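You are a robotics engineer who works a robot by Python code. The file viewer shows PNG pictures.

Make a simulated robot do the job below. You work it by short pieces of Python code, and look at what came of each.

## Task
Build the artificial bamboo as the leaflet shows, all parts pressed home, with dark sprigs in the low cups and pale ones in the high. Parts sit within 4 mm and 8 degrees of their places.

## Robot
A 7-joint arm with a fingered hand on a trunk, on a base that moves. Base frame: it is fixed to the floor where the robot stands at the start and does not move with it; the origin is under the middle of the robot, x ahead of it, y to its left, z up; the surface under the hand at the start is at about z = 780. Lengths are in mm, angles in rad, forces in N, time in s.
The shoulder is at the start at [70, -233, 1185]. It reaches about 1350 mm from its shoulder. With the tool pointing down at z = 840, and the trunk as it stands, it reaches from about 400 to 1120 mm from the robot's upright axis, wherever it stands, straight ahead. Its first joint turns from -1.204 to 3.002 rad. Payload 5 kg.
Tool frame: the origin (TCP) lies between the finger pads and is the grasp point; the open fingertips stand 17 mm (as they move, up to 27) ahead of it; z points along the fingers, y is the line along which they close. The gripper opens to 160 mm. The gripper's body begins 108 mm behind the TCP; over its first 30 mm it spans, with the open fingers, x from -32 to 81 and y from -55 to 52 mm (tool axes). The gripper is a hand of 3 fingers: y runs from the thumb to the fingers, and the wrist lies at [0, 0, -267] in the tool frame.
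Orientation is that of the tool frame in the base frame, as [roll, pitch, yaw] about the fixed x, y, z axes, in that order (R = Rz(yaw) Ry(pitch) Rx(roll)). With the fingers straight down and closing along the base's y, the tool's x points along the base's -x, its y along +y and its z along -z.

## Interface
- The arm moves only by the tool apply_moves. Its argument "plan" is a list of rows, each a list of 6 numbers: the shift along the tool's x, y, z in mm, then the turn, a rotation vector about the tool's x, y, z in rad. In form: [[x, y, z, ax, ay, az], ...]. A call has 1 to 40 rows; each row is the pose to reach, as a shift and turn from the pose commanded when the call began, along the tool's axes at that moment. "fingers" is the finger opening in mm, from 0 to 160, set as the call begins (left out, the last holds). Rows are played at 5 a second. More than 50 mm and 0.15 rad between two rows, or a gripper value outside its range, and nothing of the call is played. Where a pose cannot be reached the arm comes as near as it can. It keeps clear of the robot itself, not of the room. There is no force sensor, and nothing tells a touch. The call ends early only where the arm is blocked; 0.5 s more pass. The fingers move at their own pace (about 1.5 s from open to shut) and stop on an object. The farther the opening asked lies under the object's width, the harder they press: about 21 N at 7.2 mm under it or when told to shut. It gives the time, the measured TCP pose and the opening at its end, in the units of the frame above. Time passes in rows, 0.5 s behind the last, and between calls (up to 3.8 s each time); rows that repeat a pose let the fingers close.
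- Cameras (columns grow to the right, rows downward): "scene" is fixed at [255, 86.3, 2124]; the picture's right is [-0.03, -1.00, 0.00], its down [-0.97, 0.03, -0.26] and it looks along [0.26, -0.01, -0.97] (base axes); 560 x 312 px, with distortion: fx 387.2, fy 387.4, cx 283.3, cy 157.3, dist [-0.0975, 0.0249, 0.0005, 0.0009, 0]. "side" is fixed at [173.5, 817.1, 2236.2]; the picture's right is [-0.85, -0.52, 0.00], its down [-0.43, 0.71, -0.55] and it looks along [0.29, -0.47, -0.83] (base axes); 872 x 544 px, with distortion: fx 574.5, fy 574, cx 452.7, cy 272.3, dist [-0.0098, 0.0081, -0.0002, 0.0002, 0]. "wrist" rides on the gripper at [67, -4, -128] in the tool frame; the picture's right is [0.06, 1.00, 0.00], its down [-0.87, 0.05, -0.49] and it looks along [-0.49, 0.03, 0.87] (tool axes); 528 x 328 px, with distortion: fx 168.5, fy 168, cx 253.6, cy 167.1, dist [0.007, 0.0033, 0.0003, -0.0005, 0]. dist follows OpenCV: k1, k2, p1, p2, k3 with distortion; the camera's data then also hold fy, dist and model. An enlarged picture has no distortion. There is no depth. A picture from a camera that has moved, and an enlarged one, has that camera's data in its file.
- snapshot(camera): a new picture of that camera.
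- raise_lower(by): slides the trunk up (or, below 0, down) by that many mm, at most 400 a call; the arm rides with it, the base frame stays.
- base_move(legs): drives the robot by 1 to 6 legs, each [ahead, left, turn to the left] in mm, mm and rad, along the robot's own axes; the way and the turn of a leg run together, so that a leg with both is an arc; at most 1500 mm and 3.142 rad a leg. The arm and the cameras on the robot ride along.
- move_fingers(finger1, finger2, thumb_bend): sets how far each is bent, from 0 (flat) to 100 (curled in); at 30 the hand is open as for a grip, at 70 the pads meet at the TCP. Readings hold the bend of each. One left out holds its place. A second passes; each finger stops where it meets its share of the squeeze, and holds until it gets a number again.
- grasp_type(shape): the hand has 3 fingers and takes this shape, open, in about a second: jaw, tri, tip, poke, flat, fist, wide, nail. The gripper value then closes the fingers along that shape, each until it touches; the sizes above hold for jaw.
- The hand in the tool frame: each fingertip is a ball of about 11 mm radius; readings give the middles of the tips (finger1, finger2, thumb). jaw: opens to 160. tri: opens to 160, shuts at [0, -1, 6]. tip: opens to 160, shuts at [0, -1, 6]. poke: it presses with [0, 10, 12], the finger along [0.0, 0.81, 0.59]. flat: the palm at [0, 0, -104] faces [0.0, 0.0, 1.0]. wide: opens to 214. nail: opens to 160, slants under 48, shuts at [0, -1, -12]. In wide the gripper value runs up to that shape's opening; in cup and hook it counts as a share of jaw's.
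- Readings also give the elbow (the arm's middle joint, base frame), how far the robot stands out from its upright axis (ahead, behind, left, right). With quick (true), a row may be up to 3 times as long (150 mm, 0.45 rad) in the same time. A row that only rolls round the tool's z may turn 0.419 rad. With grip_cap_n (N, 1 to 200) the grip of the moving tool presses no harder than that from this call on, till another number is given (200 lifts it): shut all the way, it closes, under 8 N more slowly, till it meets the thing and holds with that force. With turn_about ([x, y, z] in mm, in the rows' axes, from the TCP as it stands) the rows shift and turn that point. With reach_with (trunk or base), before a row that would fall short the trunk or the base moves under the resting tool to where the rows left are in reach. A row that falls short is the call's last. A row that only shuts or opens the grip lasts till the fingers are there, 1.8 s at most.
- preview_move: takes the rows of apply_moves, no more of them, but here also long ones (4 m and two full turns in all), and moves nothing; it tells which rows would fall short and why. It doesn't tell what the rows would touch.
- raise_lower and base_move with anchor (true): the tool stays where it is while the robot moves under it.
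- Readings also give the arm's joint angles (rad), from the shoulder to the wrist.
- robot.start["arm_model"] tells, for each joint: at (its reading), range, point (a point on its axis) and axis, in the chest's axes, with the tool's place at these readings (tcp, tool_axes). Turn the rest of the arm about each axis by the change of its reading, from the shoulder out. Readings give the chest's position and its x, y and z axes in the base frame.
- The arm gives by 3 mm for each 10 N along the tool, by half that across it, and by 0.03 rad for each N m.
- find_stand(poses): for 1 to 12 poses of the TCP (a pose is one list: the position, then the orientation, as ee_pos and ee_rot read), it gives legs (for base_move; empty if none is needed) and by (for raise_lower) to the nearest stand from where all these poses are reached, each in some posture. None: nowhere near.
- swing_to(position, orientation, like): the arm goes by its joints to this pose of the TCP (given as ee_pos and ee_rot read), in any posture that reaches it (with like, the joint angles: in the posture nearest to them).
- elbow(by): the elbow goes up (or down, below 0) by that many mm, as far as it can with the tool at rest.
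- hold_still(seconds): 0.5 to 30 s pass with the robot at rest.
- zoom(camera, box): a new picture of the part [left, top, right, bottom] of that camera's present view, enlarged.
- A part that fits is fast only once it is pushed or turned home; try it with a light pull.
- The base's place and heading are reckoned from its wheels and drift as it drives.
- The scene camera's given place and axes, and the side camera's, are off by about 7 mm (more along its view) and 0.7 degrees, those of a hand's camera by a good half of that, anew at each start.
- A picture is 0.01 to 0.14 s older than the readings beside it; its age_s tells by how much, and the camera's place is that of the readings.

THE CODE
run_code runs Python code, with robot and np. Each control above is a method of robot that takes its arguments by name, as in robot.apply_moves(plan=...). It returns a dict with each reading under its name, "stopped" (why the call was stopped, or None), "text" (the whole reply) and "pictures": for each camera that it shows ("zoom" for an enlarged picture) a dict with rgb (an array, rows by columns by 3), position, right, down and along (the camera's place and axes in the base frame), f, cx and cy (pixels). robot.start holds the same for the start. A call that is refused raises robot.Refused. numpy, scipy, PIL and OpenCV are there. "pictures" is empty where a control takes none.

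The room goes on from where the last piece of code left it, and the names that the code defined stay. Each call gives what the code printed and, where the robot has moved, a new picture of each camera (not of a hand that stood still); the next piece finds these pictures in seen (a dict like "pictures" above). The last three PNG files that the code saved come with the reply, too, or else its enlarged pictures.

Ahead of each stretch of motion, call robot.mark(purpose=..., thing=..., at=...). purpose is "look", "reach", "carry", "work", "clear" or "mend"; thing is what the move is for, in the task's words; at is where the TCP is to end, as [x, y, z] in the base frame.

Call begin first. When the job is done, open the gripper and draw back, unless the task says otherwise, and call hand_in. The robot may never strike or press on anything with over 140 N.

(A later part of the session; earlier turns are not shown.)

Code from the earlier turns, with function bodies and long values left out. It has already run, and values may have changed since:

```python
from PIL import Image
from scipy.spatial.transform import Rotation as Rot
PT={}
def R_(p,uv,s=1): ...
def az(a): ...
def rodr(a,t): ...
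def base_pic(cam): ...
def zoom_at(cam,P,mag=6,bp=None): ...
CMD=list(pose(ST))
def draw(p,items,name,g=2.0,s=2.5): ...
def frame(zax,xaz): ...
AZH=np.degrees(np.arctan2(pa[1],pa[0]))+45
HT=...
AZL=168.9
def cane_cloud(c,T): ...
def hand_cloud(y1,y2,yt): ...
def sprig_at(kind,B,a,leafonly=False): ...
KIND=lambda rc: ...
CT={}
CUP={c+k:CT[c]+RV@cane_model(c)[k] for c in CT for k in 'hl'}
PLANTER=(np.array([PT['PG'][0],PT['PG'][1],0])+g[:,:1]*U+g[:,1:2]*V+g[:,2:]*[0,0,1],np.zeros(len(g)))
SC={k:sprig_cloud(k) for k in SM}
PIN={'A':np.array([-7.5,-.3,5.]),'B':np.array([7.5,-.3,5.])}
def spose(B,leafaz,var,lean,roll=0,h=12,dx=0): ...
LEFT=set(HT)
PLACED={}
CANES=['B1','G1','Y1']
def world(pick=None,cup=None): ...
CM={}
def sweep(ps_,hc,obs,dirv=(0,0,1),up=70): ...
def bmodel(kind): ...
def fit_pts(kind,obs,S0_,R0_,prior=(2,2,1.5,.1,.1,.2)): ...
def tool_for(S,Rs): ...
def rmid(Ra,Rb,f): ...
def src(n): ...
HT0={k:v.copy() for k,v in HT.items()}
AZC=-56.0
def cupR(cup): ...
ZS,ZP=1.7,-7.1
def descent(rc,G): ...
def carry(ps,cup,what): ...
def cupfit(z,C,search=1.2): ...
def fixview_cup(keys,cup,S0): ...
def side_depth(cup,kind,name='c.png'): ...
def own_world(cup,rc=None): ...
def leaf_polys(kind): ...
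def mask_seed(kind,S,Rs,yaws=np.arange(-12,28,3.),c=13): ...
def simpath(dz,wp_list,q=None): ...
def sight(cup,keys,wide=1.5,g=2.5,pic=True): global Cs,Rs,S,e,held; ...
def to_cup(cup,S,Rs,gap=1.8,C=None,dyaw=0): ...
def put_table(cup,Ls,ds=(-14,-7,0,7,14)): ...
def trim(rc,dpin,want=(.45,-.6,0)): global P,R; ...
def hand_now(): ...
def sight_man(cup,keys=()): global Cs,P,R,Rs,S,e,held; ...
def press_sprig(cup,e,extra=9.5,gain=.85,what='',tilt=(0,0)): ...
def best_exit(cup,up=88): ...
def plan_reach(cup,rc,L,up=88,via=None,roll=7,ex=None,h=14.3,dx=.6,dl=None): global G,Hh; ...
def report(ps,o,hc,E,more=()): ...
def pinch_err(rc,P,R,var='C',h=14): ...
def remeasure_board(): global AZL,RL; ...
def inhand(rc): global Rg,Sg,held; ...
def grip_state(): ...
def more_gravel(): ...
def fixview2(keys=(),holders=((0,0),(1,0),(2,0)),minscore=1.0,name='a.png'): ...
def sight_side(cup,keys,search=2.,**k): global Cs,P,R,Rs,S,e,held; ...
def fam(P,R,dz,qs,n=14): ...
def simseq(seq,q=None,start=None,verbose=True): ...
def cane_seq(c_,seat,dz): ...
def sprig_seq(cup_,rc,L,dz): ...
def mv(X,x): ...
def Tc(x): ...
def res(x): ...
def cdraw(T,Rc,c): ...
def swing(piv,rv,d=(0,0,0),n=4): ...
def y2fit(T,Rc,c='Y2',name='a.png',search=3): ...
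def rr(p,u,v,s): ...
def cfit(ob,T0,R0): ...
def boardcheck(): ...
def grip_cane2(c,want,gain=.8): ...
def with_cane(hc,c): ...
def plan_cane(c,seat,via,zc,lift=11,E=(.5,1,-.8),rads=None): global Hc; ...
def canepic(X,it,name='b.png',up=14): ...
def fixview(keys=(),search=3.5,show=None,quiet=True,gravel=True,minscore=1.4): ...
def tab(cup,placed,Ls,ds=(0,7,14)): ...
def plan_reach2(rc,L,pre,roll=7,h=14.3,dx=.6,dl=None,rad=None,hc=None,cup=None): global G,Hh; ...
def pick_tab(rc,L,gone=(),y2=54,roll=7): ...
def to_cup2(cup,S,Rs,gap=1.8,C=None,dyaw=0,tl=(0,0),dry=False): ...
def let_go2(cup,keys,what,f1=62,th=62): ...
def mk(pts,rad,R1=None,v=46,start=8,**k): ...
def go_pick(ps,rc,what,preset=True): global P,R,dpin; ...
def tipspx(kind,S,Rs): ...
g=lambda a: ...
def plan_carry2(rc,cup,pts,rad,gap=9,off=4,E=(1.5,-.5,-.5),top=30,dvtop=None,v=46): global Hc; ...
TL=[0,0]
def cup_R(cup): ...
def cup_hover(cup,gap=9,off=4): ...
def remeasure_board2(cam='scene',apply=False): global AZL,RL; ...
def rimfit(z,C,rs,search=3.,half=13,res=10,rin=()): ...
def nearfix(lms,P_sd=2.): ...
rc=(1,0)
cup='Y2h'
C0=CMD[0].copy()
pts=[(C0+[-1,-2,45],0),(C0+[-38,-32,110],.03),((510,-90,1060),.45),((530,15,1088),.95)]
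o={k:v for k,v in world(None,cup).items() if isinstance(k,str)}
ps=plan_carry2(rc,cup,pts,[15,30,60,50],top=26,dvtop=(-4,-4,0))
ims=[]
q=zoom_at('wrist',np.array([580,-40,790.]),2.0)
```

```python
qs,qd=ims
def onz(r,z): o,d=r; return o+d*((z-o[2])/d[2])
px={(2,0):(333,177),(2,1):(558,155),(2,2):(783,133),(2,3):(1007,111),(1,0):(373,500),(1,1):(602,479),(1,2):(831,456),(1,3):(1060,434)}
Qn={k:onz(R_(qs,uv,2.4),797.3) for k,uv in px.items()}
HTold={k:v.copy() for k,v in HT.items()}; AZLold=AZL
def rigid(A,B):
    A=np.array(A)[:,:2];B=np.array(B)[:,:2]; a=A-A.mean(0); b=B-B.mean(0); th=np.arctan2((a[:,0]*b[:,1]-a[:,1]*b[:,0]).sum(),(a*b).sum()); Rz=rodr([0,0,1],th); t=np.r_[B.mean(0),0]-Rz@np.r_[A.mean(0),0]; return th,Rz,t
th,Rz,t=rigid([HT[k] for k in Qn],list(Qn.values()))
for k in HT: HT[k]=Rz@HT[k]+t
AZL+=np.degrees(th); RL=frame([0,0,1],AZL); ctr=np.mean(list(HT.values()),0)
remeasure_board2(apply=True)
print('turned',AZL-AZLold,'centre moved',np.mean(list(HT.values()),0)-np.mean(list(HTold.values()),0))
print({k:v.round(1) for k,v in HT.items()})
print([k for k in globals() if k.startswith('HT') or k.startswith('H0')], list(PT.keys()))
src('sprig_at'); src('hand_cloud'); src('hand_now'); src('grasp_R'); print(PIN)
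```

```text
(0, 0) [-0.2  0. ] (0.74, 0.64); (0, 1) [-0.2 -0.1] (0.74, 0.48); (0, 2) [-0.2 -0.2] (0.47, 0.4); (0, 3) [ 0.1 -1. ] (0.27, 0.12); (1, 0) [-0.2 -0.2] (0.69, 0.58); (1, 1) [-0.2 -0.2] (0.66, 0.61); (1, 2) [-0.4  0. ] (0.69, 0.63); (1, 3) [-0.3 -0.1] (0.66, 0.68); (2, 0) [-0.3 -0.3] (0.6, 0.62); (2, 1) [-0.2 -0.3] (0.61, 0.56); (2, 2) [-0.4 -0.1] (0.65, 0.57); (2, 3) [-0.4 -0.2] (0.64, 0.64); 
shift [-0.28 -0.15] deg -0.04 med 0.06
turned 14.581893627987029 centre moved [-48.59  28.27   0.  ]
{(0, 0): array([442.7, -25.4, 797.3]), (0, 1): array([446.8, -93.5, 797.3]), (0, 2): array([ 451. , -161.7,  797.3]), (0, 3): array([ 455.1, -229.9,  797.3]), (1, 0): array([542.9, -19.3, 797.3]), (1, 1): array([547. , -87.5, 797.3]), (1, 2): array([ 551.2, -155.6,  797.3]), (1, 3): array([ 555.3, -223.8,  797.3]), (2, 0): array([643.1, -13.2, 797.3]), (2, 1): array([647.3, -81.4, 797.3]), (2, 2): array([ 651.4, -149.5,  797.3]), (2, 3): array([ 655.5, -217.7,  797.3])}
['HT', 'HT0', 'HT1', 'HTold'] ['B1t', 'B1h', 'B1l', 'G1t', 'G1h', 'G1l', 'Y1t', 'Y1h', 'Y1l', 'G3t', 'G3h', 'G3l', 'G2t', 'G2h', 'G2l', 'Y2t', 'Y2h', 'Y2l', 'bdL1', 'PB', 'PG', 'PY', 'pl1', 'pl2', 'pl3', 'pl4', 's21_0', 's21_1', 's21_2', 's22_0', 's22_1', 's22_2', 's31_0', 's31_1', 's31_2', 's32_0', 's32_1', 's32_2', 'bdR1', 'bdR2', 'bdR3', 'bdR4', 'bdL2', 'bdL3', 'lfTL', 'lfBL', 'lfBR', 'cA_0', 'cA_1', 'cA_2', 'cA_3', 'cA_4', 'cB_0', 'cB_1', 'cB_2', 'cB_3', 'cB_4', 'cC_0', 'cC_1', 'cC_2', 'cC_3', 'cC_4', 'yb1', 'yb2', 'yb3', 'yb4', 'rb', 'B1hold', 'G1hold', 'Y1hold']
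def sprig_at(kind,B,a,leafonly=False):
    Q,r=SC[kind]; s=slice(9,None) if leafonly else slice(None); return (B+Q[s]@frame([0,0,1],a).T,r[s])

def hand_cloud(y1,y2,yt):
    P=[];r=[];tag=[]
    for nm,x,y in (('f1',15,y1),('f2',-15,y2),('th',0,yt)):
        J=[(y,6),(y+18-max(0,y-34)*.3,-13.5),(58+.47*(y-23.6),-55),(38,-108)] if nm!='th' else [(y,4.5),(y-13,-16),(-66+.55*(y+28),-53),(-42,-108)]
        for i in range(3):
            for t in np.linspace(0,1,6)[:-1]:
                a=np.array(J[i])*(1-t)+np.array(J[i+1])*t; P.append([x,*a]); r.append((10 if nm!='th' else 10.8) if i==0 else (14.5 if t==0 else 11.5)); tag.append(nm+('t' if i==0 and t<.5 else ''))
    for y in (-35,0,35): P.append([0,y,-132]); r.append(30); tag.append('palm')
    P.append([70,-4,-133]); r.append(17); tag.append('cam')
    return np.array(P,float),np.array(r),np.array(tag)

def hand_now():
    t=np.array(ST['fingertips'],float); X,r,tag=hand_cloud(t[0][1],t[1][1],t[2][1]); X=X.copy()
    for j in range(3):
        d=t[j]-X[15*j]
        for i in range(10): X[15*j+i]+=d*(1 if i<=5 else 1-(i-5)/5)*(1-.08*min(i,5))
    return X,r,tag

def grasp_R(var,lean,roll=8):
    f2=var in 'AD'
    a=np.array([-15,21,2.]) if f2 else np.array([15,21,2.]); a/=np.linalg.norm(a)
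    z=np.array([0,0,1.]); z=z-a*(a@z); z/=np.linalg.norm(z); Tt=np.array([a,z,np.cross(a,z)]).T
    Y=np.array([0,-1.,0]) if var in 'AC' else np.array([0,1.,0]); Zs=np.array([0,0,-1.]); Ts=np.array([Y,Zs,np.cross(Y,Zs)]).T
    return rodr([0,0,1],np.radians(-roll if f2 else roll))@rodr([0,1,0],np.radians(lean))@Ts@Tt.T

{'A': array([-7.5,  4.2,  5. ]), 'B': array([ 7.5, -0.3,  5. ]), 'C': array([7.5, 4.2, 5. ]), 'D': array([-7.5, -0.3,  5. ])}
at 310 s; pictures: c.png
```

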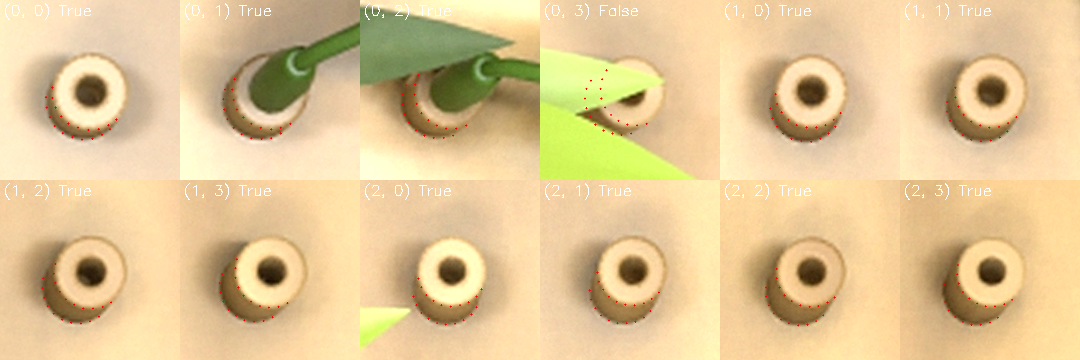

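```python
print('from start',np.mean(list(HT.values()),0)-np.mean(list(HT0.values()),0),np.degrees(rigid([HT0[k] for k in HT],[HT[k] for k in HT])[0]), HT0[(0,0)],HT0[(2,3)])
S0=onz(R_(qs,(747,538),2.4),790); R0=np.array([az(-42),[0,0,-1.],az(48)]).T
for a,b in (('tip0','tip2'),('tip2','tip0')):
    ob=[((0,0,ZP),R_(qs,(768,557),2.4),.4),((0,0,ZP),R_(qd,(894,454),1.6),.4),((0,0,ZS),R_(qs,(744,535),2.4),.4),((0,0,ZS),R_(qd,(864,460),1.6),.4),('top',R_(qs,(676,476),2.4),.4),('top',R_(qd,(783,476),1.6),.4),('base',R_(qs,(666,425),2.4),.7),('base',R_(qd,(741,458),1.6),.7),('tip1',R_(qs,(700,230),2.4),.4),(a,R_(qs,(754,283),2.4),.4),(b,R_(qs,(728,289),2.4),.4)]
    Sl,Rl=fit_pts('pale',ob,S0,R0,prior=(20,20,20,1,1,1)); print(Rl.round(2)); print({k:(Sl+Rl@np.array(v)).round(1) for k,v in {**CM['pale'],'peg':(0,0,ZP),'sh':(0,0,ZS)}.items()})
print(SC['pale'][0].round(1),SC['pale'][1])
A=[draw(zoom_at('scene',S0+[25,0,0],12),[],None,1.8,2.2)[:, 250:950],draw(zoom_at('scene',np.array([450,-160,830.]),8),[],None,1.8,2.2)[:,250:1000]]
Image.fromarray(np.hstack(A)).save('a.png')
Image.fromarray(draw(zoom_at('side',S0+[15,10,0],18),[],None,2,1.5)).save('b.png')
```

```text
from start [-45.1   40.37   0.  ] 14.58003440783854 [515.42 -42.07 797.3 ] [ 673.01 -281.73  797.3 ]
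resid [('pt', 0.72), ('pt', 1.55), ('pt', 0.12), ('pt', 0.14), ('top', 0.51), ('top', 1.24), ('base', 2.25), ('base', 1.71), ('tip1', 1.79), ('tip0', 3.23), ('tip2', 0.89)] seat [ 529.01 -130.36  789.7 ] tilt [38.37 42.13] yaw -42.6 peg sd [0.35 0.39 1.12]
[[ 0.73  0.11  0.67]
 [-0.68  0.04  0.74]
 [ 0.05 -0.99  0.1 ]]
{'tip0': array([ 603.6, -134. ,  816.2]), 'tip1': array([ 623.3, -121.4,  800.4]), 'tip2': array([ 607.6, -132.4,  779.6]), 'base': array([ 561.2, -107.5,  794.2]), 'top': array([ 547.8, -109.8,  792.6]), 'peg': array([ 524.3, -135.6,  789. ]), 'sh': array([ 530.1, -129.1,  789.9])}
resid [('pt', 0.52), ('pt', 0.9), ('pt', 0.28), ('pt', 0.21), ('top', 0.43), ('top', 0.84), ('base', 2.21), ('base', 1.74), ('tip1', 2.31), ('tip2', 2.95), ('tip0', 0.05)] seat [ 528.58 -130.09  790.79] tilt [40.56 40.44] yaw -44.1 peg sd [0.34 0.39 0.84]
[[ 0.62  0.35  0.71]
 [-0.6  -0.38  0.71]
 [ 0.51 -0.86 -0.03]]
{'tip0': array([ 593.8, -122.8,  835.3]), 'tip1': array([ 618.1, -118.2,  821.5]), 'tip2': array([ 606.5, -136.8,  803.7]), 'base': array([ 561.3, -107.7,  794. ]), 'top': array([ 548.4, -110.3,  790. ]), 'peg': array([ 523.6, -135.1,  791. ]), 'sh': array([ 529.8, -128.9,  790.7])}
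[[  0.    0.   -8. ]
 [  0.    0.   -4. ]
 [  0.    0.    0. ]
 [  0.    0.    4. ]
 [  0.    0.    8. ]
 [  0.    0.   12. ]
 [  0.    0.   16. ]
 [  0.    0.   20. ]
 [  0.    0.   24. ]
 [  2.    0.   30. ]
 [  6.    0.   34. ]
 [ 15.6   1.2  40.4]
 [ 14.5  -2.   40.4]
 [ 13.3  -5.2  40.4]
 [ 20.5   1.6  42.4]
 [ 18.7  -3.5  42.4]
 [ 16.8  -8.6  42.4]
 [ 25.2   1.2  44.2]
 [ 22.9  -5.1  44.2]
 [ 20.6 -11.4  44.2]
 [ 29.7   0.3  45.7]
 [ 27.2  -6.6  45.7]
 [ 24.7 -13.5  45.7]
 [ 34.   -1.1  47. ]
 [ 31.4  -8.1  47. ]
 [ 28.8 -15.2  47. ]
 [ 38.1  -2.9  47.9]
 [ 35.6  -9.7  47.9]
 [ 33.2 -16.4  47.9]
 [ 42.1  -5.1  48.5]
 [ 39.9 -11.2  48.5]
 [ 37.7 -17.3  48.5]
 [ 46.   -7.6  48.7]
 [ 44.1 -12.7  48.7]
 [ 42.2 -17.9  48.7]
 [ 49.8 -10.2  48.7]
 [ 48.3 -14.3  48.7]
 [ 46.9 -18.3  48.7]
 [ 53.6 -13.1  48.4]
 [ 52.6 -15.8  48.4]
 [ 51.6 -18.6  48.4]
 [ 57.3 -16.   48. ]
 [ 56.8 -17.4  48. ]
 [ 56.3 -18.8  48. ]
 [ 61.1 -18.9  47.4]
 [ 61.1 -18.9  47.4]
 [ 61.1 -18.9  47.4]
 [ 14.9   2.9  42. ]
 [ 14.9  -0.5  42. ]
 [ 14.9  -3.9  42. ]
 [ 19.7   4.9  45.7]
 [ 19.7  -0.5  45.7]
 [ 19.7  -5.9  45.7]
 [ 24.4   6.2  49.2]
 [ 24.4  -0.5  49.2]
 [ 24.4  -7.2  49.2]
 [ 29.2   6.8  52.5]
 [ 29.2  -0.5  52.5]
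 [ 29.2  -7.9  52.5]
 [ 33.9   7.   55.5]
 [ 33.9  -0.5  55.5]
 [ 33.9  -8.   55.5]
 [ 38.7   6.7  58.1]
 [ 38.7  -0.5  58.1]
 [ 38.7  -7.7  58.1]
 [ 43.4   6.   60.4]
 [ 43.4  -0.5  60.4]
 [ 43.4  -7.   60.4]
 [ 48.1   5.   62.4]
 [ 48.2  -0.5  62.4]
 [ 48.2  -6.   62.4]
 [ 52.9   3.8  64.1]
 [ 52.9  -0.5  64.1]
 [ 52.9  -4.8  64.1]
 [ 57.6   2.5  65.5]
 [ 57.6  -0.5  65.5]
 [ 57.6  -3.4  65.5]
 [ 62.4   1.   66.7]
 [ 62.4  -0.5  66.7]
 [ 62.4  -1.9  66.7]
 [ 67.1  -0.5  67.9]
 [ 67.1  -0.5  67.9]
 [ 67.1  -0.5  67.9]
 [ 13.3   4.2  40.4]
 [ 14.5   0.9  40.4]
 [ 15.6  -2.3  40.4]
 [ 16.8   7.6  42.4]
 [ 18.7   2.5  42.4]
 [ 20.5  -2.6  42.4]
 [ 20.6  10.3  44.2]
 [ 22.9   4.   44.2]
 [ 25.2  -2.3  44.2]
 [ 24.6  12.5  45.7]
 [ 27.2   5.6  45.7]
 [ 29.7  -1.3  45.7]
 [ 28.8  14.2  47. ]
 [ 31.4   7.1  47. ]
 [ 34.    0.1  47. ]
 [ 33.2  15.4  47.9]
 [ 35.6   8.7  47.9]
 [ 38.1   1.9  47.9]
 [ 37.6  16.3  48.5]
 [ 39.9  10.2  48.5]
 [ 42.1   4.1  48.5]
 [ 42.2  16.9  48.7]
 [ 44.1  11.7  48.7]
 [ 46.    6.6  48.7]
 [ 46.9  17.3  48.7]
 [ 48.3  13.3  48.7]
 [ 49.8   9.2  48.7]
 [ 51.6  17.6  48.4]
 [ 52.6  14.8  48.4]
 [ 53.6  12.1  48.4]
 [ 56.3  17.8  47.9]
 [ 56.8  16.4  47.9]
 [ 57.3  15.   47.9]
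 [ 61.1  17.9  47.4]
 [ 61.1  17.9  47.4]
 [ 61.1  17.9  47.4]] [2.2 2.2 4.  4.  4.  4.  4.  4.  3.  1.5 1.5 0.7 0.7 0.7 0.7 0.7 0.7 0.7 0.7 0.7 0.7 0.7 0.7 0.7 0.7 0.7 0.7 0.7 0.7 0.7 0.7 0.7 0.7 0.7 0.7 0.7 0.7
 0.7 0.7 0.7 0.7 0.7 0.7 0.7 0.7 0.7 0.7 0.7 0.7 0.7 0.7 0.7 0.7 0.7 0.7 0.7 0.7 0.7 0.7 0.7 0.7 0.7 0.7 0.7 0.7 0.7 0.7 0.7 0.7 0.7 0.7 0.7 0.7 0.7
 0.7 0.7 0.7 0.7 0.7 0.7 0.7 0.7 0.7 0.7 0.7 0.7 0.7 0.7 0.7 0.7 0.7 0.7 0.7 0.7 0.7 0.7 0.7 0.7 0.7 0.7 0.7 0.7 0.7 0.7 0.7 0.7 0.7 0.7 0.7 0.7 0.7
 0.7 0.7 0.7 0.7 0.7 0.7 0.7 0.7]
at 310 s; pictures: a.png, b.png
```

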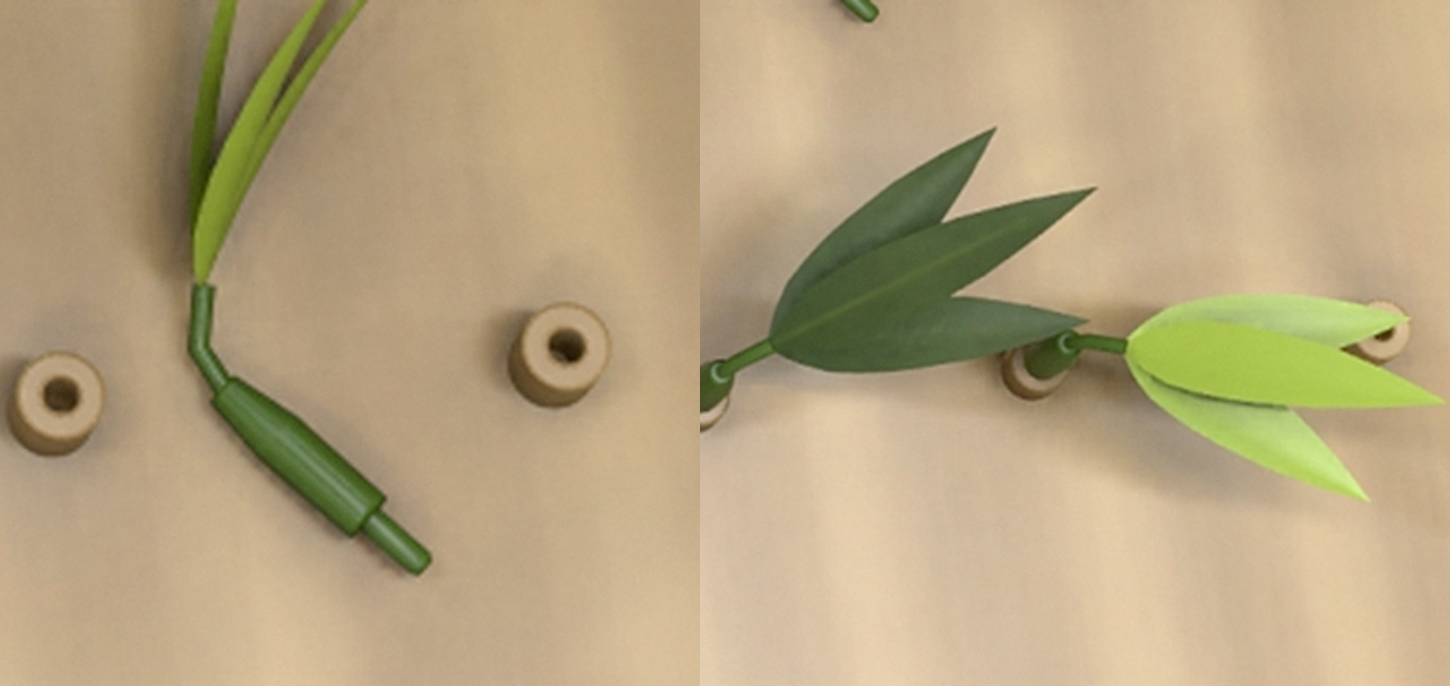

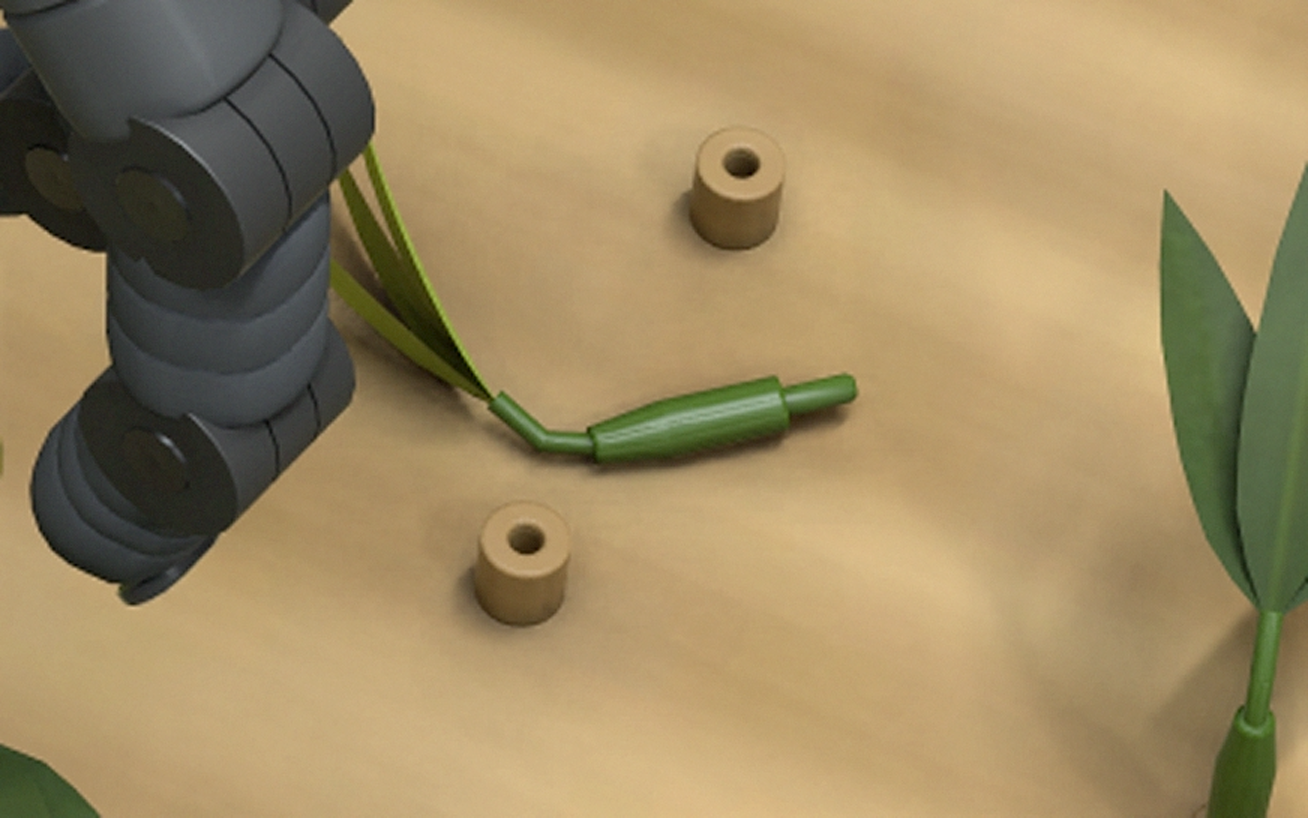

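```python
bp=base_pic('scene')
qa=zoom_at('scene',np.array([575,-120,800.]),9,bp); Image.fromarray(draw(qa,[],None,1.9,4.4)[:,800:1700]).save('a.png')
qb=zoom_at('scene',np.array([465,-165,850.]),6,bp); Image.fromarray(draw(qb,[],None,1.9,2.4)).save('b.png')
qc=zoom_at('side',np.array([450,-110,830.]),12); Image.fromarray(draw(qc,[],None,1.9,1.2)).save('c.png')
print(bmodel('pale'),bmodel('dark'),CM['dark']); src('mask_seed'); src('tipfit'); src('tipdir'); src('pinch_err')
```

```text
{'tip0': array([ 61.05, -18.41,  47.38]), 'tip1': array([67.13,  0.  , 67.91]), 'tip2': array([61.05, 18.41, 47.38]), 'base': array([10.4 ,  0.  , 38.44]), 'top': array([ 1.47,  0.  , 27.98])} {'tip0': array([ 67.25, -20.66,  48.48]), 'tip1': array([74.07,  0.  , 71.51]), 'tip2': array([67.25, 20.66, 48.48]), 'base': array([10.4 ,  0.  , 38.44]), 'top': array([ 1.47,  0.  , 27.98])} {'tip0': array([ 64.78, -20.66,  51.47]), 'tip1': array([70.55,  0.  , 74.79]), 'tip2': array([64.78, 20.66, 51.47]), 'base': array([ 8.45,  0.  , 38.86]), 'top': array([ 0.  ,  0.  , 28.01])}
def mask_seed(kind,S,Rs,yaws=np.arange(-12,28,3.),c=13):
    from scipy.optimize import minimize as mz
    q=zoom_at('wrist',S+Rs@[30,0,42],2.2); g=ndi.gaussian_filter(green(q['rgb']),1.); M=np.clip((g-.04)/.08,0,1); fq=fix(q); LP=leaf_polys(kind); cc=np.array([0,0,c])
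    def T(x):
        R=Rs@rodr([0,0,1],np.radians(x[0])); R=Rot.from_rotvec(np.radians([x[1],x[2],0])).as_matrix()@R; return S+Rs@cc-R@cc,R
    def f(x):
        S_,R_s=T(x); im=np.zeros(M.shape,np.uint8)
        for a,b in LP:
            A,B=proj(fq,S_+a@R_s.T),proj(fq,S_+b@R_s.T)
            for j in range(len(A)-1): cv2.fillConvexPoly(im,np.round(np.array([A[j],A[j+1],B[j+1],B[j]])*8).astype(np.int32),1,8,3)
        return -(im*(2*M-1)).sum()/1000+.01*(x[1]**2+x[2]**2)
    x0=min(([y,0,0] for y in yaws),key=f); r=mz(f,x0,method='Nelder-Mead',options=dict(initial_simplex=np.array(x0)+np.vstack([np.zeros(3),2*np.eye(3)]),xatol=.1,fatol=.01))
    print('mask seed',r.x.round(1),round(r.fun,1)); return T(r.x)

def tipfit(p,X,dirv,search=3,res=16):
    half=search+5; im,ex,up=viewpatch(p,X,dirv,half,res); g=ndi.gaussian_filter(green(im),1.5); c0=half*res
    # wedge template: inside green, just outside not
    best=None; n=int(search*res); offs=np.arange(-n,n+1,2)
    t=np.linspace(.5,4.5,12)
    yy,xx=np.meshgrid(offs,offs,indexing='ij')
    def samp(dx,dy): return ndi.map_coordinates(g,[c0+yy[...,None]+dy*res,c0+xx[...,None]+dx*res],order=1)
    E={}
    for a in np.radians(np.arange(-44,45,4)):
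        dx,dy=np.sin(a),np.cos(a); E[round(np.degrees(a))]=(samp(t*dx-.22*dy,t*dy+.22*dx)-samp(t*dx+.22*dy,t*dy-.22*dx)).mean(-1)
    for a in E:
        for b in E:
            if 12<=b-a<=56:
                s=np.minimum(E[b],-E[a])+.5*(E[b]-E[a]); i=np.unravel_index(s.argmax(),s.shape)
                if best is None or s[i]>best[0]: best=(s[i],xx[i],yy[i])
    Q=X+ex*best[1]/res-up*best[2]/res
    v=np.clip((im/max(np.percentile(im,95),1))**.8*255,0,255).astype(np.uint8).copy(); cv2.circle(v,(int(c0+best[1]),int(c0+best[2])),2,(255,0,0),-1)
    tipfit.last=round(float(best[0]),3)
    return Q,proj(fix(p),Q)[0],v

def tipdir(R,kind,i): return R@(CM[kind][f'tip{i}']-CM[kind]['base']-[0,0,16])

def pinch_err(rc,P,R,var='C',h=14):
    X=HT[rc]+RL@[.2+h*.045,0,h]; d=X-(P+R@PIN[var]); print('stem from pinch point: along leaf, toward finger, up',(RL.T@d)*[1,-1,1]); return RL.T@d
at 310 s; pictures: a.png, b.png, c.png
```

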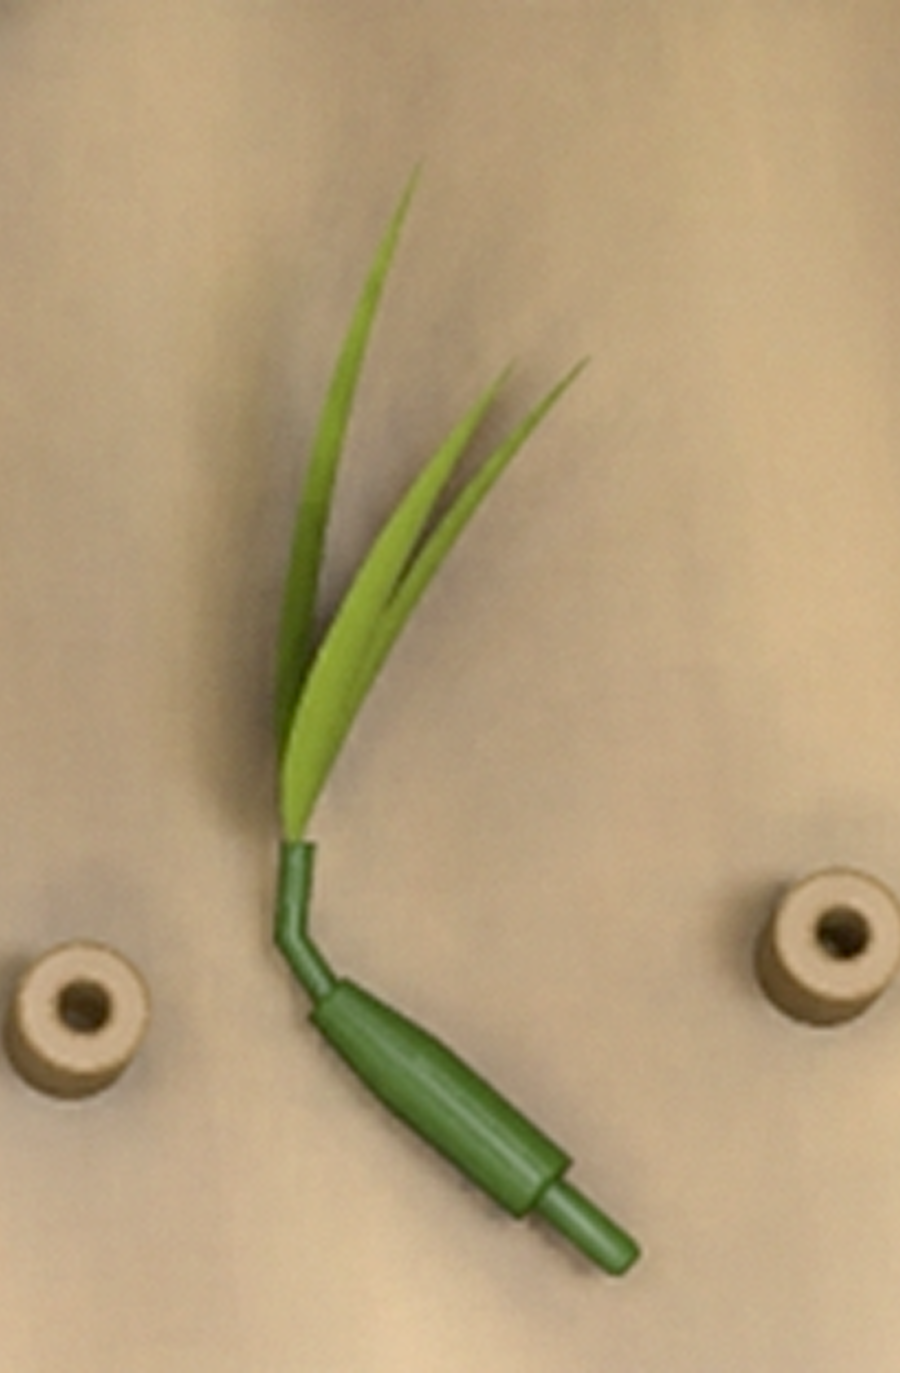

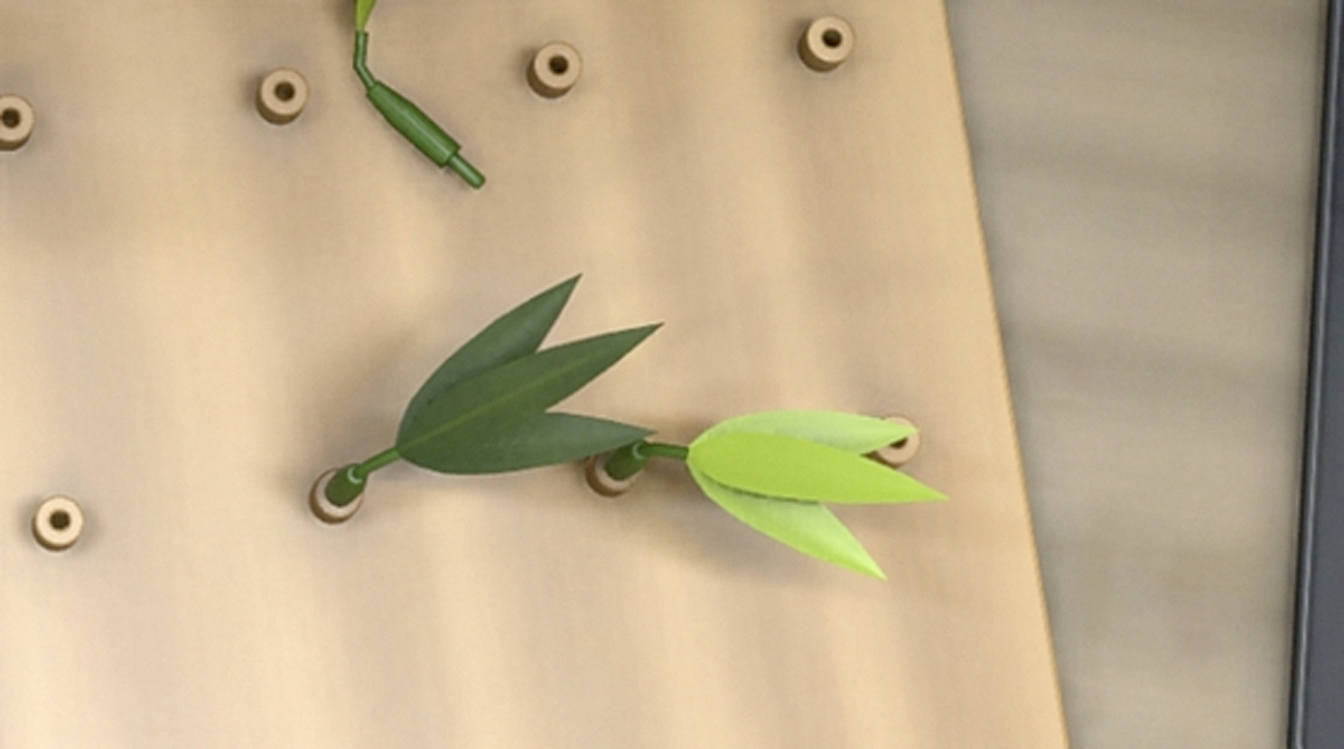

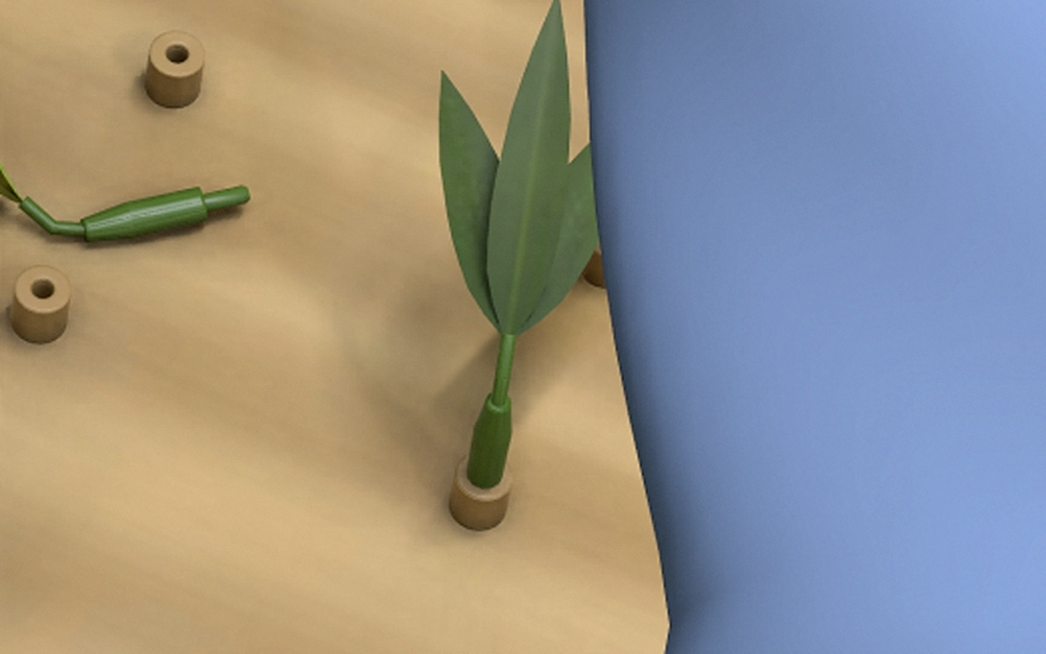

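```python
A_=lambda uv:R_(qa,(uv[0]+800,uv[1]),4.4)
OBL=[((0,0,ZP),A_((626,1261)),.3),((0,0,ZP),R_(qd,(893,454),1.6),.4),((0,0,ZS),A_((546,1190)),.3),((0,0,ZS),R_(qd,(864,460),1.6),.4),('top',A_((327,999)),.5),('top',R_(qd,(783,476),1.6),.5),('tip1',A_((421,155)),.3),('tip2',A_((592,354)),.3),('tip0',A_((519,356)),.3)]
Sl,Rl=fit_pts('pale',OBL,Sl,Rl,prior=(20,20,20,1,1,1)); print(Rl.round(2)); print({k:(Sl+Rl@np.array(v)).round(1) for k,v in {**CM['pale'],'peg':(0,0,ZP),'sh':(0,0,ZS)}.items()})
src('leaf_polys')
LP=leaf_polys('pale'); print([round(float(min((Sl+a@Rl.T)[:,2].min(),(Sl+b@Rl.T)[:,2].min())),1) for a,b in LP])
it=[(Sl+np.vstack([a,b])@Rl.T,(255,0,0)) for a,b in LP]
Image.fromarray(np.hstack([draw(qa,it,None,1.9,2.6)[:,450:1000],draw(zoom_at('side',S0+[15,10,0],18),it,None,2,1.5)[:811,200:950]])).save('a.png')
# standing sprigs
POSE={}
for k,tips,y0 in (((0,1),{'tip2':(581,273),'tip1':(663,323),'tip0':(656,432)},-70),((0,2),{'tip2':(920,431),'tip1':(949,498),'tip0':(887,579)},-105)):
    ob=[(n,R_(qb,uv,2.4),.3) for n,uv in tips.items()]+[((0,0,-3),(HT[k],np.array([0,0,1.])),.2)]
    POSE[k]=fit_pts(KIND(k),ob,HT[k],frame([0,0,1],y0)@rodr([0,1,0],.045),prior=(.5,.5,.5,.04,.04,.5))
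```

```text
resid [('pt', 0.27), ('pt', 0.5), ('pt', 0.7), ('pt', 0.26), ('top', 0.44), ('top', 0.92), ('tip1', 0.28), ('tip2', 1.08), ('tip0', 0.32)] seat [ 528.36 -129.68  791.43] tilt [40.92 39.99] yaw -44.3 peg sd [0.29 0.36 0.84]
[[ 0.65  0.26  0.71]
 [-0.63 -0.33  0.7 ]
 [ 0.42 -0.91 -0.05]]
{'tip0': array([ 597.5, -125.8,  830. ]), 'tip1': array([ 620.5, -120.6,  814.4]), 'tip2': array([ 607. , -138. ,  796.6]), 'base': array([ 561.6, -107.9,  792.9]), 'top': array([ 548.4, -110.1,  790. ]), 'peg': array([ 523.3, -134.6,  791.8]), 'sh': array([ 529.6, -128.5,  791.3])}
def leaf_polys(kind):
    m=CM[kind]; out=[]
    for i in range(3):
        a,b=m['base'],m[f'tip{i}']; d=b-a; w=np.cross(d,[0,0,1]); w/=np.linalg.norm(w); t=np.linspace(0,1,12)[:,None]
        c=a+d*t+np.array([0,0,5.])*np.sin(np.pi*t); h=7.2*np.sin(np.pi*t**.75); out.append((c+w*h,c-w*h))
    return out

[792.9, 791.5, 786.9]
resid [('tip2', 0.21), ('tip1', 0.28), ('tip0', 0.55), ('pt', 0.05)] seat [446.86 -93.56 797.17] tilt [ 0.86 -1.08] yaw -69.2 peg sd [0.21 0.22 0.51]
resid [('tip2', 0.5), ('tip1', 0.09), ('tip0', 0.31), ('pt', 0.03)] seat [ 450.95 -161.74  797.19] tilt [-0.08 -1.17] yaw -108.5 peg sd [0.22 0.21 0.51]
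at 310 s; pictures: a.png
```

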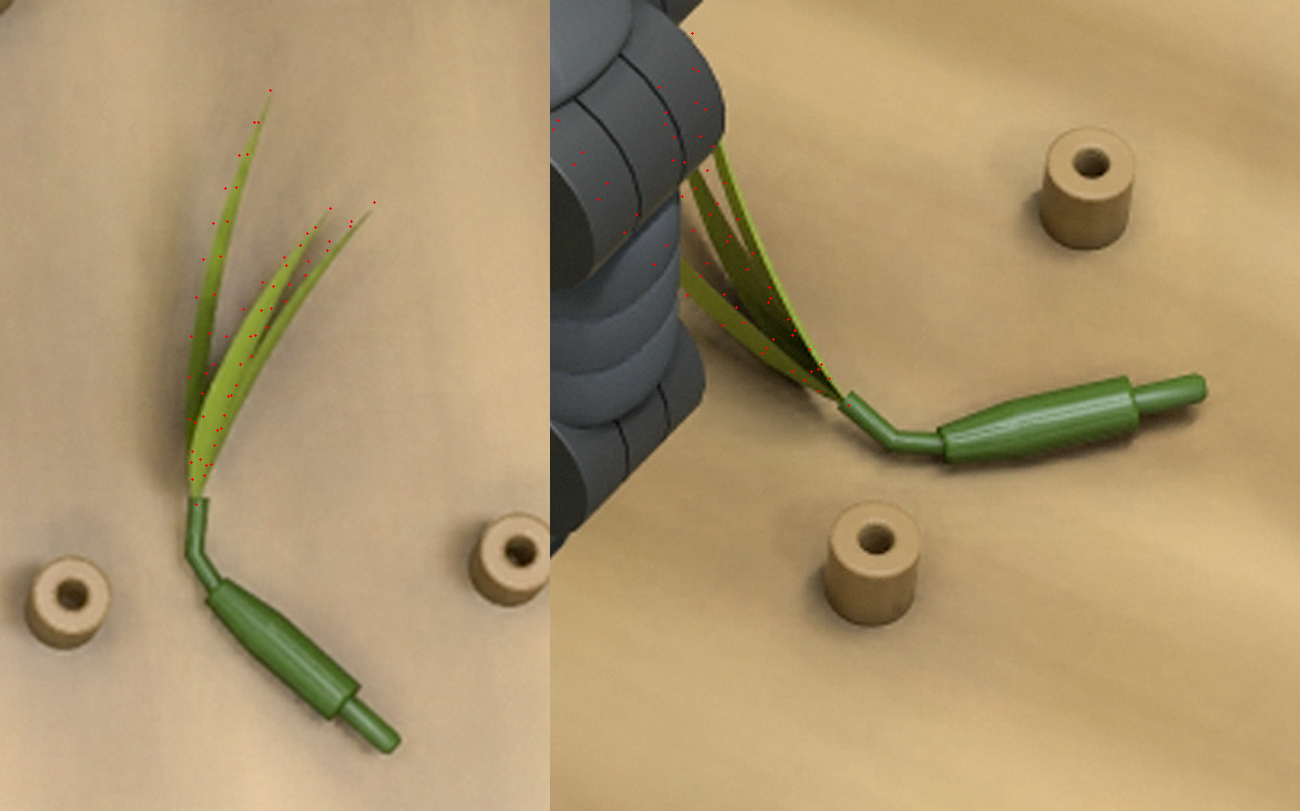

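```python
AZS={(0,1):-69.2,(0,2):-108.5}
def world(pick=None,cup=None):
    obs={k:sprig_at(KIND(k),HT[k],AZS[k],k==pick) for k in LEFT}; obs['planter']=PLANTER
    for c in CANES:
        Q,r=cane_cloud(c,CT[c]); obs[c]=(Q[:-6],r[:-6]) if cup and cup[:2]==c else (Q,r)
    for k in PLACED: obs[k]=sprig_at('pale' if k[2]=='h' else 'dark',CUP[k],AZH+(0 if k[2]=='h' else 180))
    return obs
def midleaf(t):
    m=CM['pale']; return m['base']+(m['tip1']-m['base'])*t+np.array([0,0,5.])*np.sin(np.pi*t)
def leafgrip(t=.57,th=0,ro=0,up=0):
    """tool pose in sprig axes"""
    a,b=midleaf(t-.235),midleaf(t+.235); d=(b-a)/np.linalg.norm(b-a); n=np.array([-d[2],0,d[0]]); w=np.array([0,1.,0])
    Rt=np.array([-d,n,w]).T@rodr([0,1,0],np.radians(th))@rodr([1,0,0],np.radians(ro))
    M=(a+b)/2-4.5*n-up*w
    return M-Rt@[0,0,6],Rt
for th,ro,up in ((0,0,0),(5,0,1),(-5,0,1),(0,6,1),(0,-6,1),(5,6,1.5),(5,-6,1.5)):
    p,r=leafgrip(.6,th,ro,up); Pw,Rw=Sl+Rl@p,Rl@r
    print((th,ro,up),'z',Rw[:,2].round(2),'ball heights closed',[(round((Pw+Rw@np.array(x))[2]-786.3,1)) for x in ([15,16,6],[-15,16,6],[0,-17,6])],'open f1',round((Pw+Rw@[15,25,6])[2]-786.3,1),'y in sprig',[round((p+r@np.array(x))[1],1) for x in ([15,16,6],[-15,16,6],[0,-17,6])])
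```

```text
(0, 0, 0) z [ 0.26 -0.33 -0.91] ball heights closed [np.float64(11.4), np.float64(21.9), np.float64(24.3)] open f1 9.2 y in sprig [np.float64(0.0), np.float64(0.0), np.float64(0.0)]
(5, 0, 1) z [ 0.18 -0.31 -0.93] ball heights closed [np.float64(13.5), np.float64(21.6), np.float64(25.2)] open f1 11.4 y in sprig [np.float64(-2.3), np.float64(0.3), np.float64(-1.0)]
(-5, 0, 1) z [ 0.34 -0.35 -0.87] ball heights closed [np.float64(11.1), np.float64(24.0), np.float64(25.2)] open f1 9.0 y in sprig [np.float64(0.3), np.float64(-2.3), np.float64(-1.0)]
(0, 6, 1) z [ 0.22 -0.43 -0.88] ball heights closed [np.float64(10.8), np.float64(21.3), np.float64(26.8)] open f1 7.8 y in sprig [np.float64(0.7), np.float64(0.7), np.float64(-2.8)]
(0, -6, 1) z [ 0.29 -0.24 -0.93] ball heights closed [np.float64(13.8), np.float64(24.3), np.float64(23.6)] open f1 12.6 y in sprig [np.float64(-2.7), np.float64(-2.7), np.float64(0.8)]
(5, 6, 1.5) z [ 0.14 -0.4  -0.9 ] ball heights closed [np.float64(12.4), np.float64(20.5), np.float64(27.3)] open f1 9.4 y in sprig [np.float64(-1.1), np.float64(1.5), np.float64(-3.3)]
(5, -6, 1.5) z [ 0.21 -0.21 -0.95] ball heights closed [np.float64(15.5), np.float64(23.6), np.float64(24.0)] open f1 14.3 y in sprig [np.float64(-4.5), np.float64(-1.9), np.float64(0.3)]
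at 310 s; pictures: none, as the robot has not moved
```

```python
lp,lr=leafgrip(.61,7,-2,2.8); GL=(Sl+Rl@lp,Rl@lr)
print('ball heights',[(round((GL[0]+GL[1]@np.array(x))[2]-786.3,1)) for x in ([15,16,6],[-15,16,6],[0,-17,6],[15,23,6])],'z',GL[1][:,2],'x',GL[1][:,0],GL[0])
def upright(dyaw=0,gap=0):
    Rs_=rodr([0,0,1],np.radians(dyaw))@cupR('Y2h'); return CUP['Y2h']+[0,0,gap-ZS]+Rs_@lp,Rs_@lr
U=upright(); print('upright',U[0],'z',U[1][:,2].round(2),'x',U[1][:,0].round(2),'turn',np.degrees(Rot.from_matrix(U[1]@GL[1].T).magnitude()),np.degrees(Rot.from_matrix(CMD[1]@GL[1].T).magnitude()))
o=world(None,'Y2h')
print(sweep(GL,hand_cloud(23,23,-24),o,-GL[1][:,2],70), sweep(U,hand_cloud(16,16,-17),o,up=28), sweep(U,hand_cloud(30,30,-31),o,-U[1][:,2],70))
for dz in (0,-100,-200):
    print('trunk',dz); simseq([('',(np.array([520,0,1090.]),rmid(CMD[1],GL[1],.3)),0),('hover',(GL[0]-80*GL[1][:,2],GL[1]),0),('pick',GL,0),('lift',(GL[0]+[-30,0,100],GL[1]),dz),('mid',(np.array([520,-70,1030.]),rmid(GL[1],U[1],.6)),dz),('over',(U[0]+[0,0,30],U[1]),dz),('put',U,dz),('back',(U[0]-60*U[1][:,2],U[1]),dz)])
```

```text
ball heights [np.float64(16.3), np.float64(23.5), np.float64(26.5), np.float64(14.9)] z [ 0.16 -0.27 -0.95] x [-0.92  0.3  -0.24] [ 596.72 -114.79  815.11]
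upright [ 579.93   22.46 1069.11] z [ 0.75  0.66 -0.02] x [-0.6   0.67 -0.44] turn 93.88927580114635 105.29353586580584
[('board', 3.9, 'f1t'), ('Y1h', 5.5, 'palm'), ('planter', 57.9, 'f1')] [('Y1h', 32.1, 'th'), ('Y2', 47.6, 'f1t'), ('shelf', 56.3, 'f2t')] [('Y1h', 21.1, 'th'), ('Y2', 53.8, 'f1t'), ('shelf', 61.0, 'f2t')]
trunk 0
('hover', 0, 0.45, 0.82, 44, np.float64(0.0)) [ 0.15  1.75 -1.27  1.57 -0.39 -0.13  0.68]
('pick', 0, 0.86, 0.96, 35, np.float64(0.0)) [ 0.14  1.61 -1.27  1.39 -0.37 -0.1   0.63]
('lift', 0, 0.76, 0.76, 54, np.float64(0.0)) [ 0.13  1.8  -1.31  1.58 -0.33 -0.09  0.69]
('mid', 0, 0.36, 0.36, 128, np.float64(0.0)) [ 0.55  1.8  -2.2   1.35  1.08  0.57  1.19]
('over', 0, 0.0, 0.0, 99, np.float64(29.0)) [ 1.07  1.78 -2.56  1.4   1.46  0.53  1.34]
('put', 0, 0.0, 0.0, 97, np.float64(35.7)) [ 1.01  1.74 -2.56  1.39  1.46  0.48  1.32]
('back', 0, 0.0, 0.0, 131, np.float64(49.3)) [ 0.99  1.8  -2.56  1.39  1.46  0.52  1.33]
trunk -100
('hover', 0, 0.45, 0.82, 44, np.float64(0.0)) [ 0.15  1.75 -1.27  1.57 -0.39 -0.13  0.68]
('pick', 0, 0.86, 0.96, 35, np.float64(0.0)) [ 0.14  1.61 -1.27  1.39 -0.37 -0.1   0.63]
('lift', -100, 0.61, 0.61, 54, np.float64(0.0)) [ 0.16  1.96 -1.29  1.69 -0.38 -0.04  0.71]
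('mid', -100, 0.48, 0.48, 128, np.float64(0.0)) [ 0.82  2.08 -2.06  1.53  0.58  0.78  0.95]
('over', -100, 0.16, 0.16, 99, np.float64(0.0)) [ 1.57  2.15 -2.41  1.5   0.89  0.97  1.19]
('put', -100, 0.07, 0.07, 103, np.float64(0.0)) [ 1.64  2.13 -2.49  1.46  0.89  0.99  1.17]
('back', -100, 0.08, 0.08, 139, np.float64(0.0)) [ 1.68  2.2  -2.49  1.39  0.91  1.1   1.23]
trunk -200
('hover', 0, 0.45, 0.82, 44, np.float64(0.0)) [ 0.15  1.75 -1.27  1.57 -0.39 -0.13  0.68]
('pick', 0, 0.86, 0.96, 35, np.float64(0.0)) [ 0.14  1.61 -1.27  1.39 -0.37 -0.1   0.63]
('lift', -200, 0.45, 0.45, 54, np.float64(0.0)) [ 0.18  2.11 -1.26  1.77 -0.42  0.04  0.72]
('mid', -200, 0.31, 0.31, 128, np.float64(0.0)) [ 0.91  2.26 -1.87  1.62  0.22  0.87  0.83]
('over', -200, 0.26, 0.26, 99, np.float64(0.0)) [ 1.56  2.31 -2.08  1.64  0.43  1.02  1.02]
('put', -200, 0.26, 0.27, 103, np.float64(0.0)) [ 1.6   2.29 -2.15  1.62  0.44  1.03  1.  ]
('back', -200, 0.22, 0.22, 139, np.float64(0.0)) [ 1.61  2.34 -2.14  1.55  0.45  1.13  1.02]
at 310 s; pictures: none, as the robot has not moved
```

```python
U=upright(-13); PN=spose(CUP['Y2h'],AZC,'C',9,0,14,.6); print(U[0],U[1][:,2],PN[0])
for dz in (-80,-110,-140):
    print('trunk',dz); simseq([('',(np.array([530,-90,1080.]),rmid(CMD[1],GL[1],.9)),0),('hover',(GL[0]+[0,0,90],GL[1]),dz),('pick',GL,dz),('',(GL[0]+[-40,-20,100],GL[1]),dz),('',(np.array([520,-70,1050.]),rmid(GL[1],U[1],.6)),dz),('over',(U[0]+[0,0,25],U[1]),dz),('put',U,dz),('back',(U[0]-60*U[1][:,2],U[1]),dz),('',(np.array([520,20,1130.]),rmid(U[1],PN[1],.5)),dz),('pin over',(PN[0]+[0,0,75],PN[1]),dz),('pin',PN,dz)])
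```

```text
[ 569.99   19.52 1069.11] [ 0.88  0.47 -0.02] [ 567.5    71.09 1031.75]
trunk -80
('hover', -80, 0.4, 0.68, 27, np.float64(0.0)) [ 0.1   1.89 -1.21  1.62 -0.4  -0.04  0.71]
('pick', -80, 0.72, 0.82, 36, np.float64(0.0)) [ 0.07  1.75 -1.21  1.51 -0.38 -0.08  0.67]
('over', -80, 0.03, 0.03, 128, np.float64(0.0)) [ 1.39  2.07 -2.53  1.59  1.15  0.61  1.19]
('put', -80, 0.01, 0.01, 131, np.float64(0.0)) [ 1.55  2.14 -2.56  1.57  0.98  0.69  1.11]
('back', -80, 0.01, 0.01, 177, np.float64(0.0)) [ 1.57  2.22 -2.56  1.54  0.99  0.79  1.13]
('pin over', -80, 0.01, 0.01, 56, np.float64(0.0)) [-0.77  2.56 -1.15  1.85  0.53  0.59 -0.56]
('pin', -80, 0.04, 0.09, 30, np.float64(0.0)) [-0.86  2.48 -1.05  1.81  0.5   0.5  -0.55]
trunk -110
('hover', -110, 0.35, 0.63, 27, np.float64(0.0)) [ 0.09  1.94 -1.2   1.65 -0.41 -0.02  0.72]
('pick', -110, 0.67, 0.77, 36, np.float64(0.0)) [ 0.06  1.8  -1.2   1.55 -0.38 -0.07  0.69]
('over', -110, 0.16, 0.16, 128, np.float64(0.0)) [ 1.4   2.16 -2.41  1.65  0.97  0.67  1.13]
('put', -110, 0.09, 0.09, 131, np.float64(0.0)) [ 1.46  2.15 -2.48  1.62  0.99  0.67  1.12]
('back', -110, 0.06, 0.06, 177, np.float64(0.0)) [ 1.48  2.21 -2.5   1.58  1.02  0.76  1.16]
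('pin over', -110, 0.01, 0.01, 56, np.float64(0.0)) [-0.64  2.56 -1.14  1.86  0.39  0.64 -0.62]
('pin', -110, 0.04, 0.09, 30, np.float64(0.0)) [-0.73  2.47 -1.06  1.84  0.36  0.55 -0.62]
trunk -140
('hover', -140, 0.3, 0.58, 27, np.float64(0.0)) [ 0.08  1.99 -1.19  1.68 -0.41  0.01  0.73]
('pick', -140, 0.62, 0.72, 36, np.float64(0.0)) [ 0.06  1.85 -1.19  1.59 -0.38 -0.05  0.7 ]
('over', -140, 0.26, 0.26, 128, np.float64(0.0)) [ 1.42  2.24 -2.31  1.7   0.83  0.7   1.09]
('put', -140, 0.2, 0.2, 131, np.float64(0.0)) [ 1.47  2.22 -2.37  1.67  0.84  0.71  1.08]
('back', -140, 0.18, 0.18, 177, np.float64(0.0)) [ 1.47  2.29 -2.39  1.64  0.87  0.8   1.11]
('pin over', -140, 0.01, 0.01, 56, np.float64(0.0)) [-0.51  2.56 -1.12  1.87  0.24  0.7  -0.68]
('pin', -140, 0.04, 0.1, 30, np.float64(0.0)) [-0.59  2.47 -1.05  1.85  0.22  0.6  -0.68]
at 310 s; pictures: none, as the robot has not moved
```

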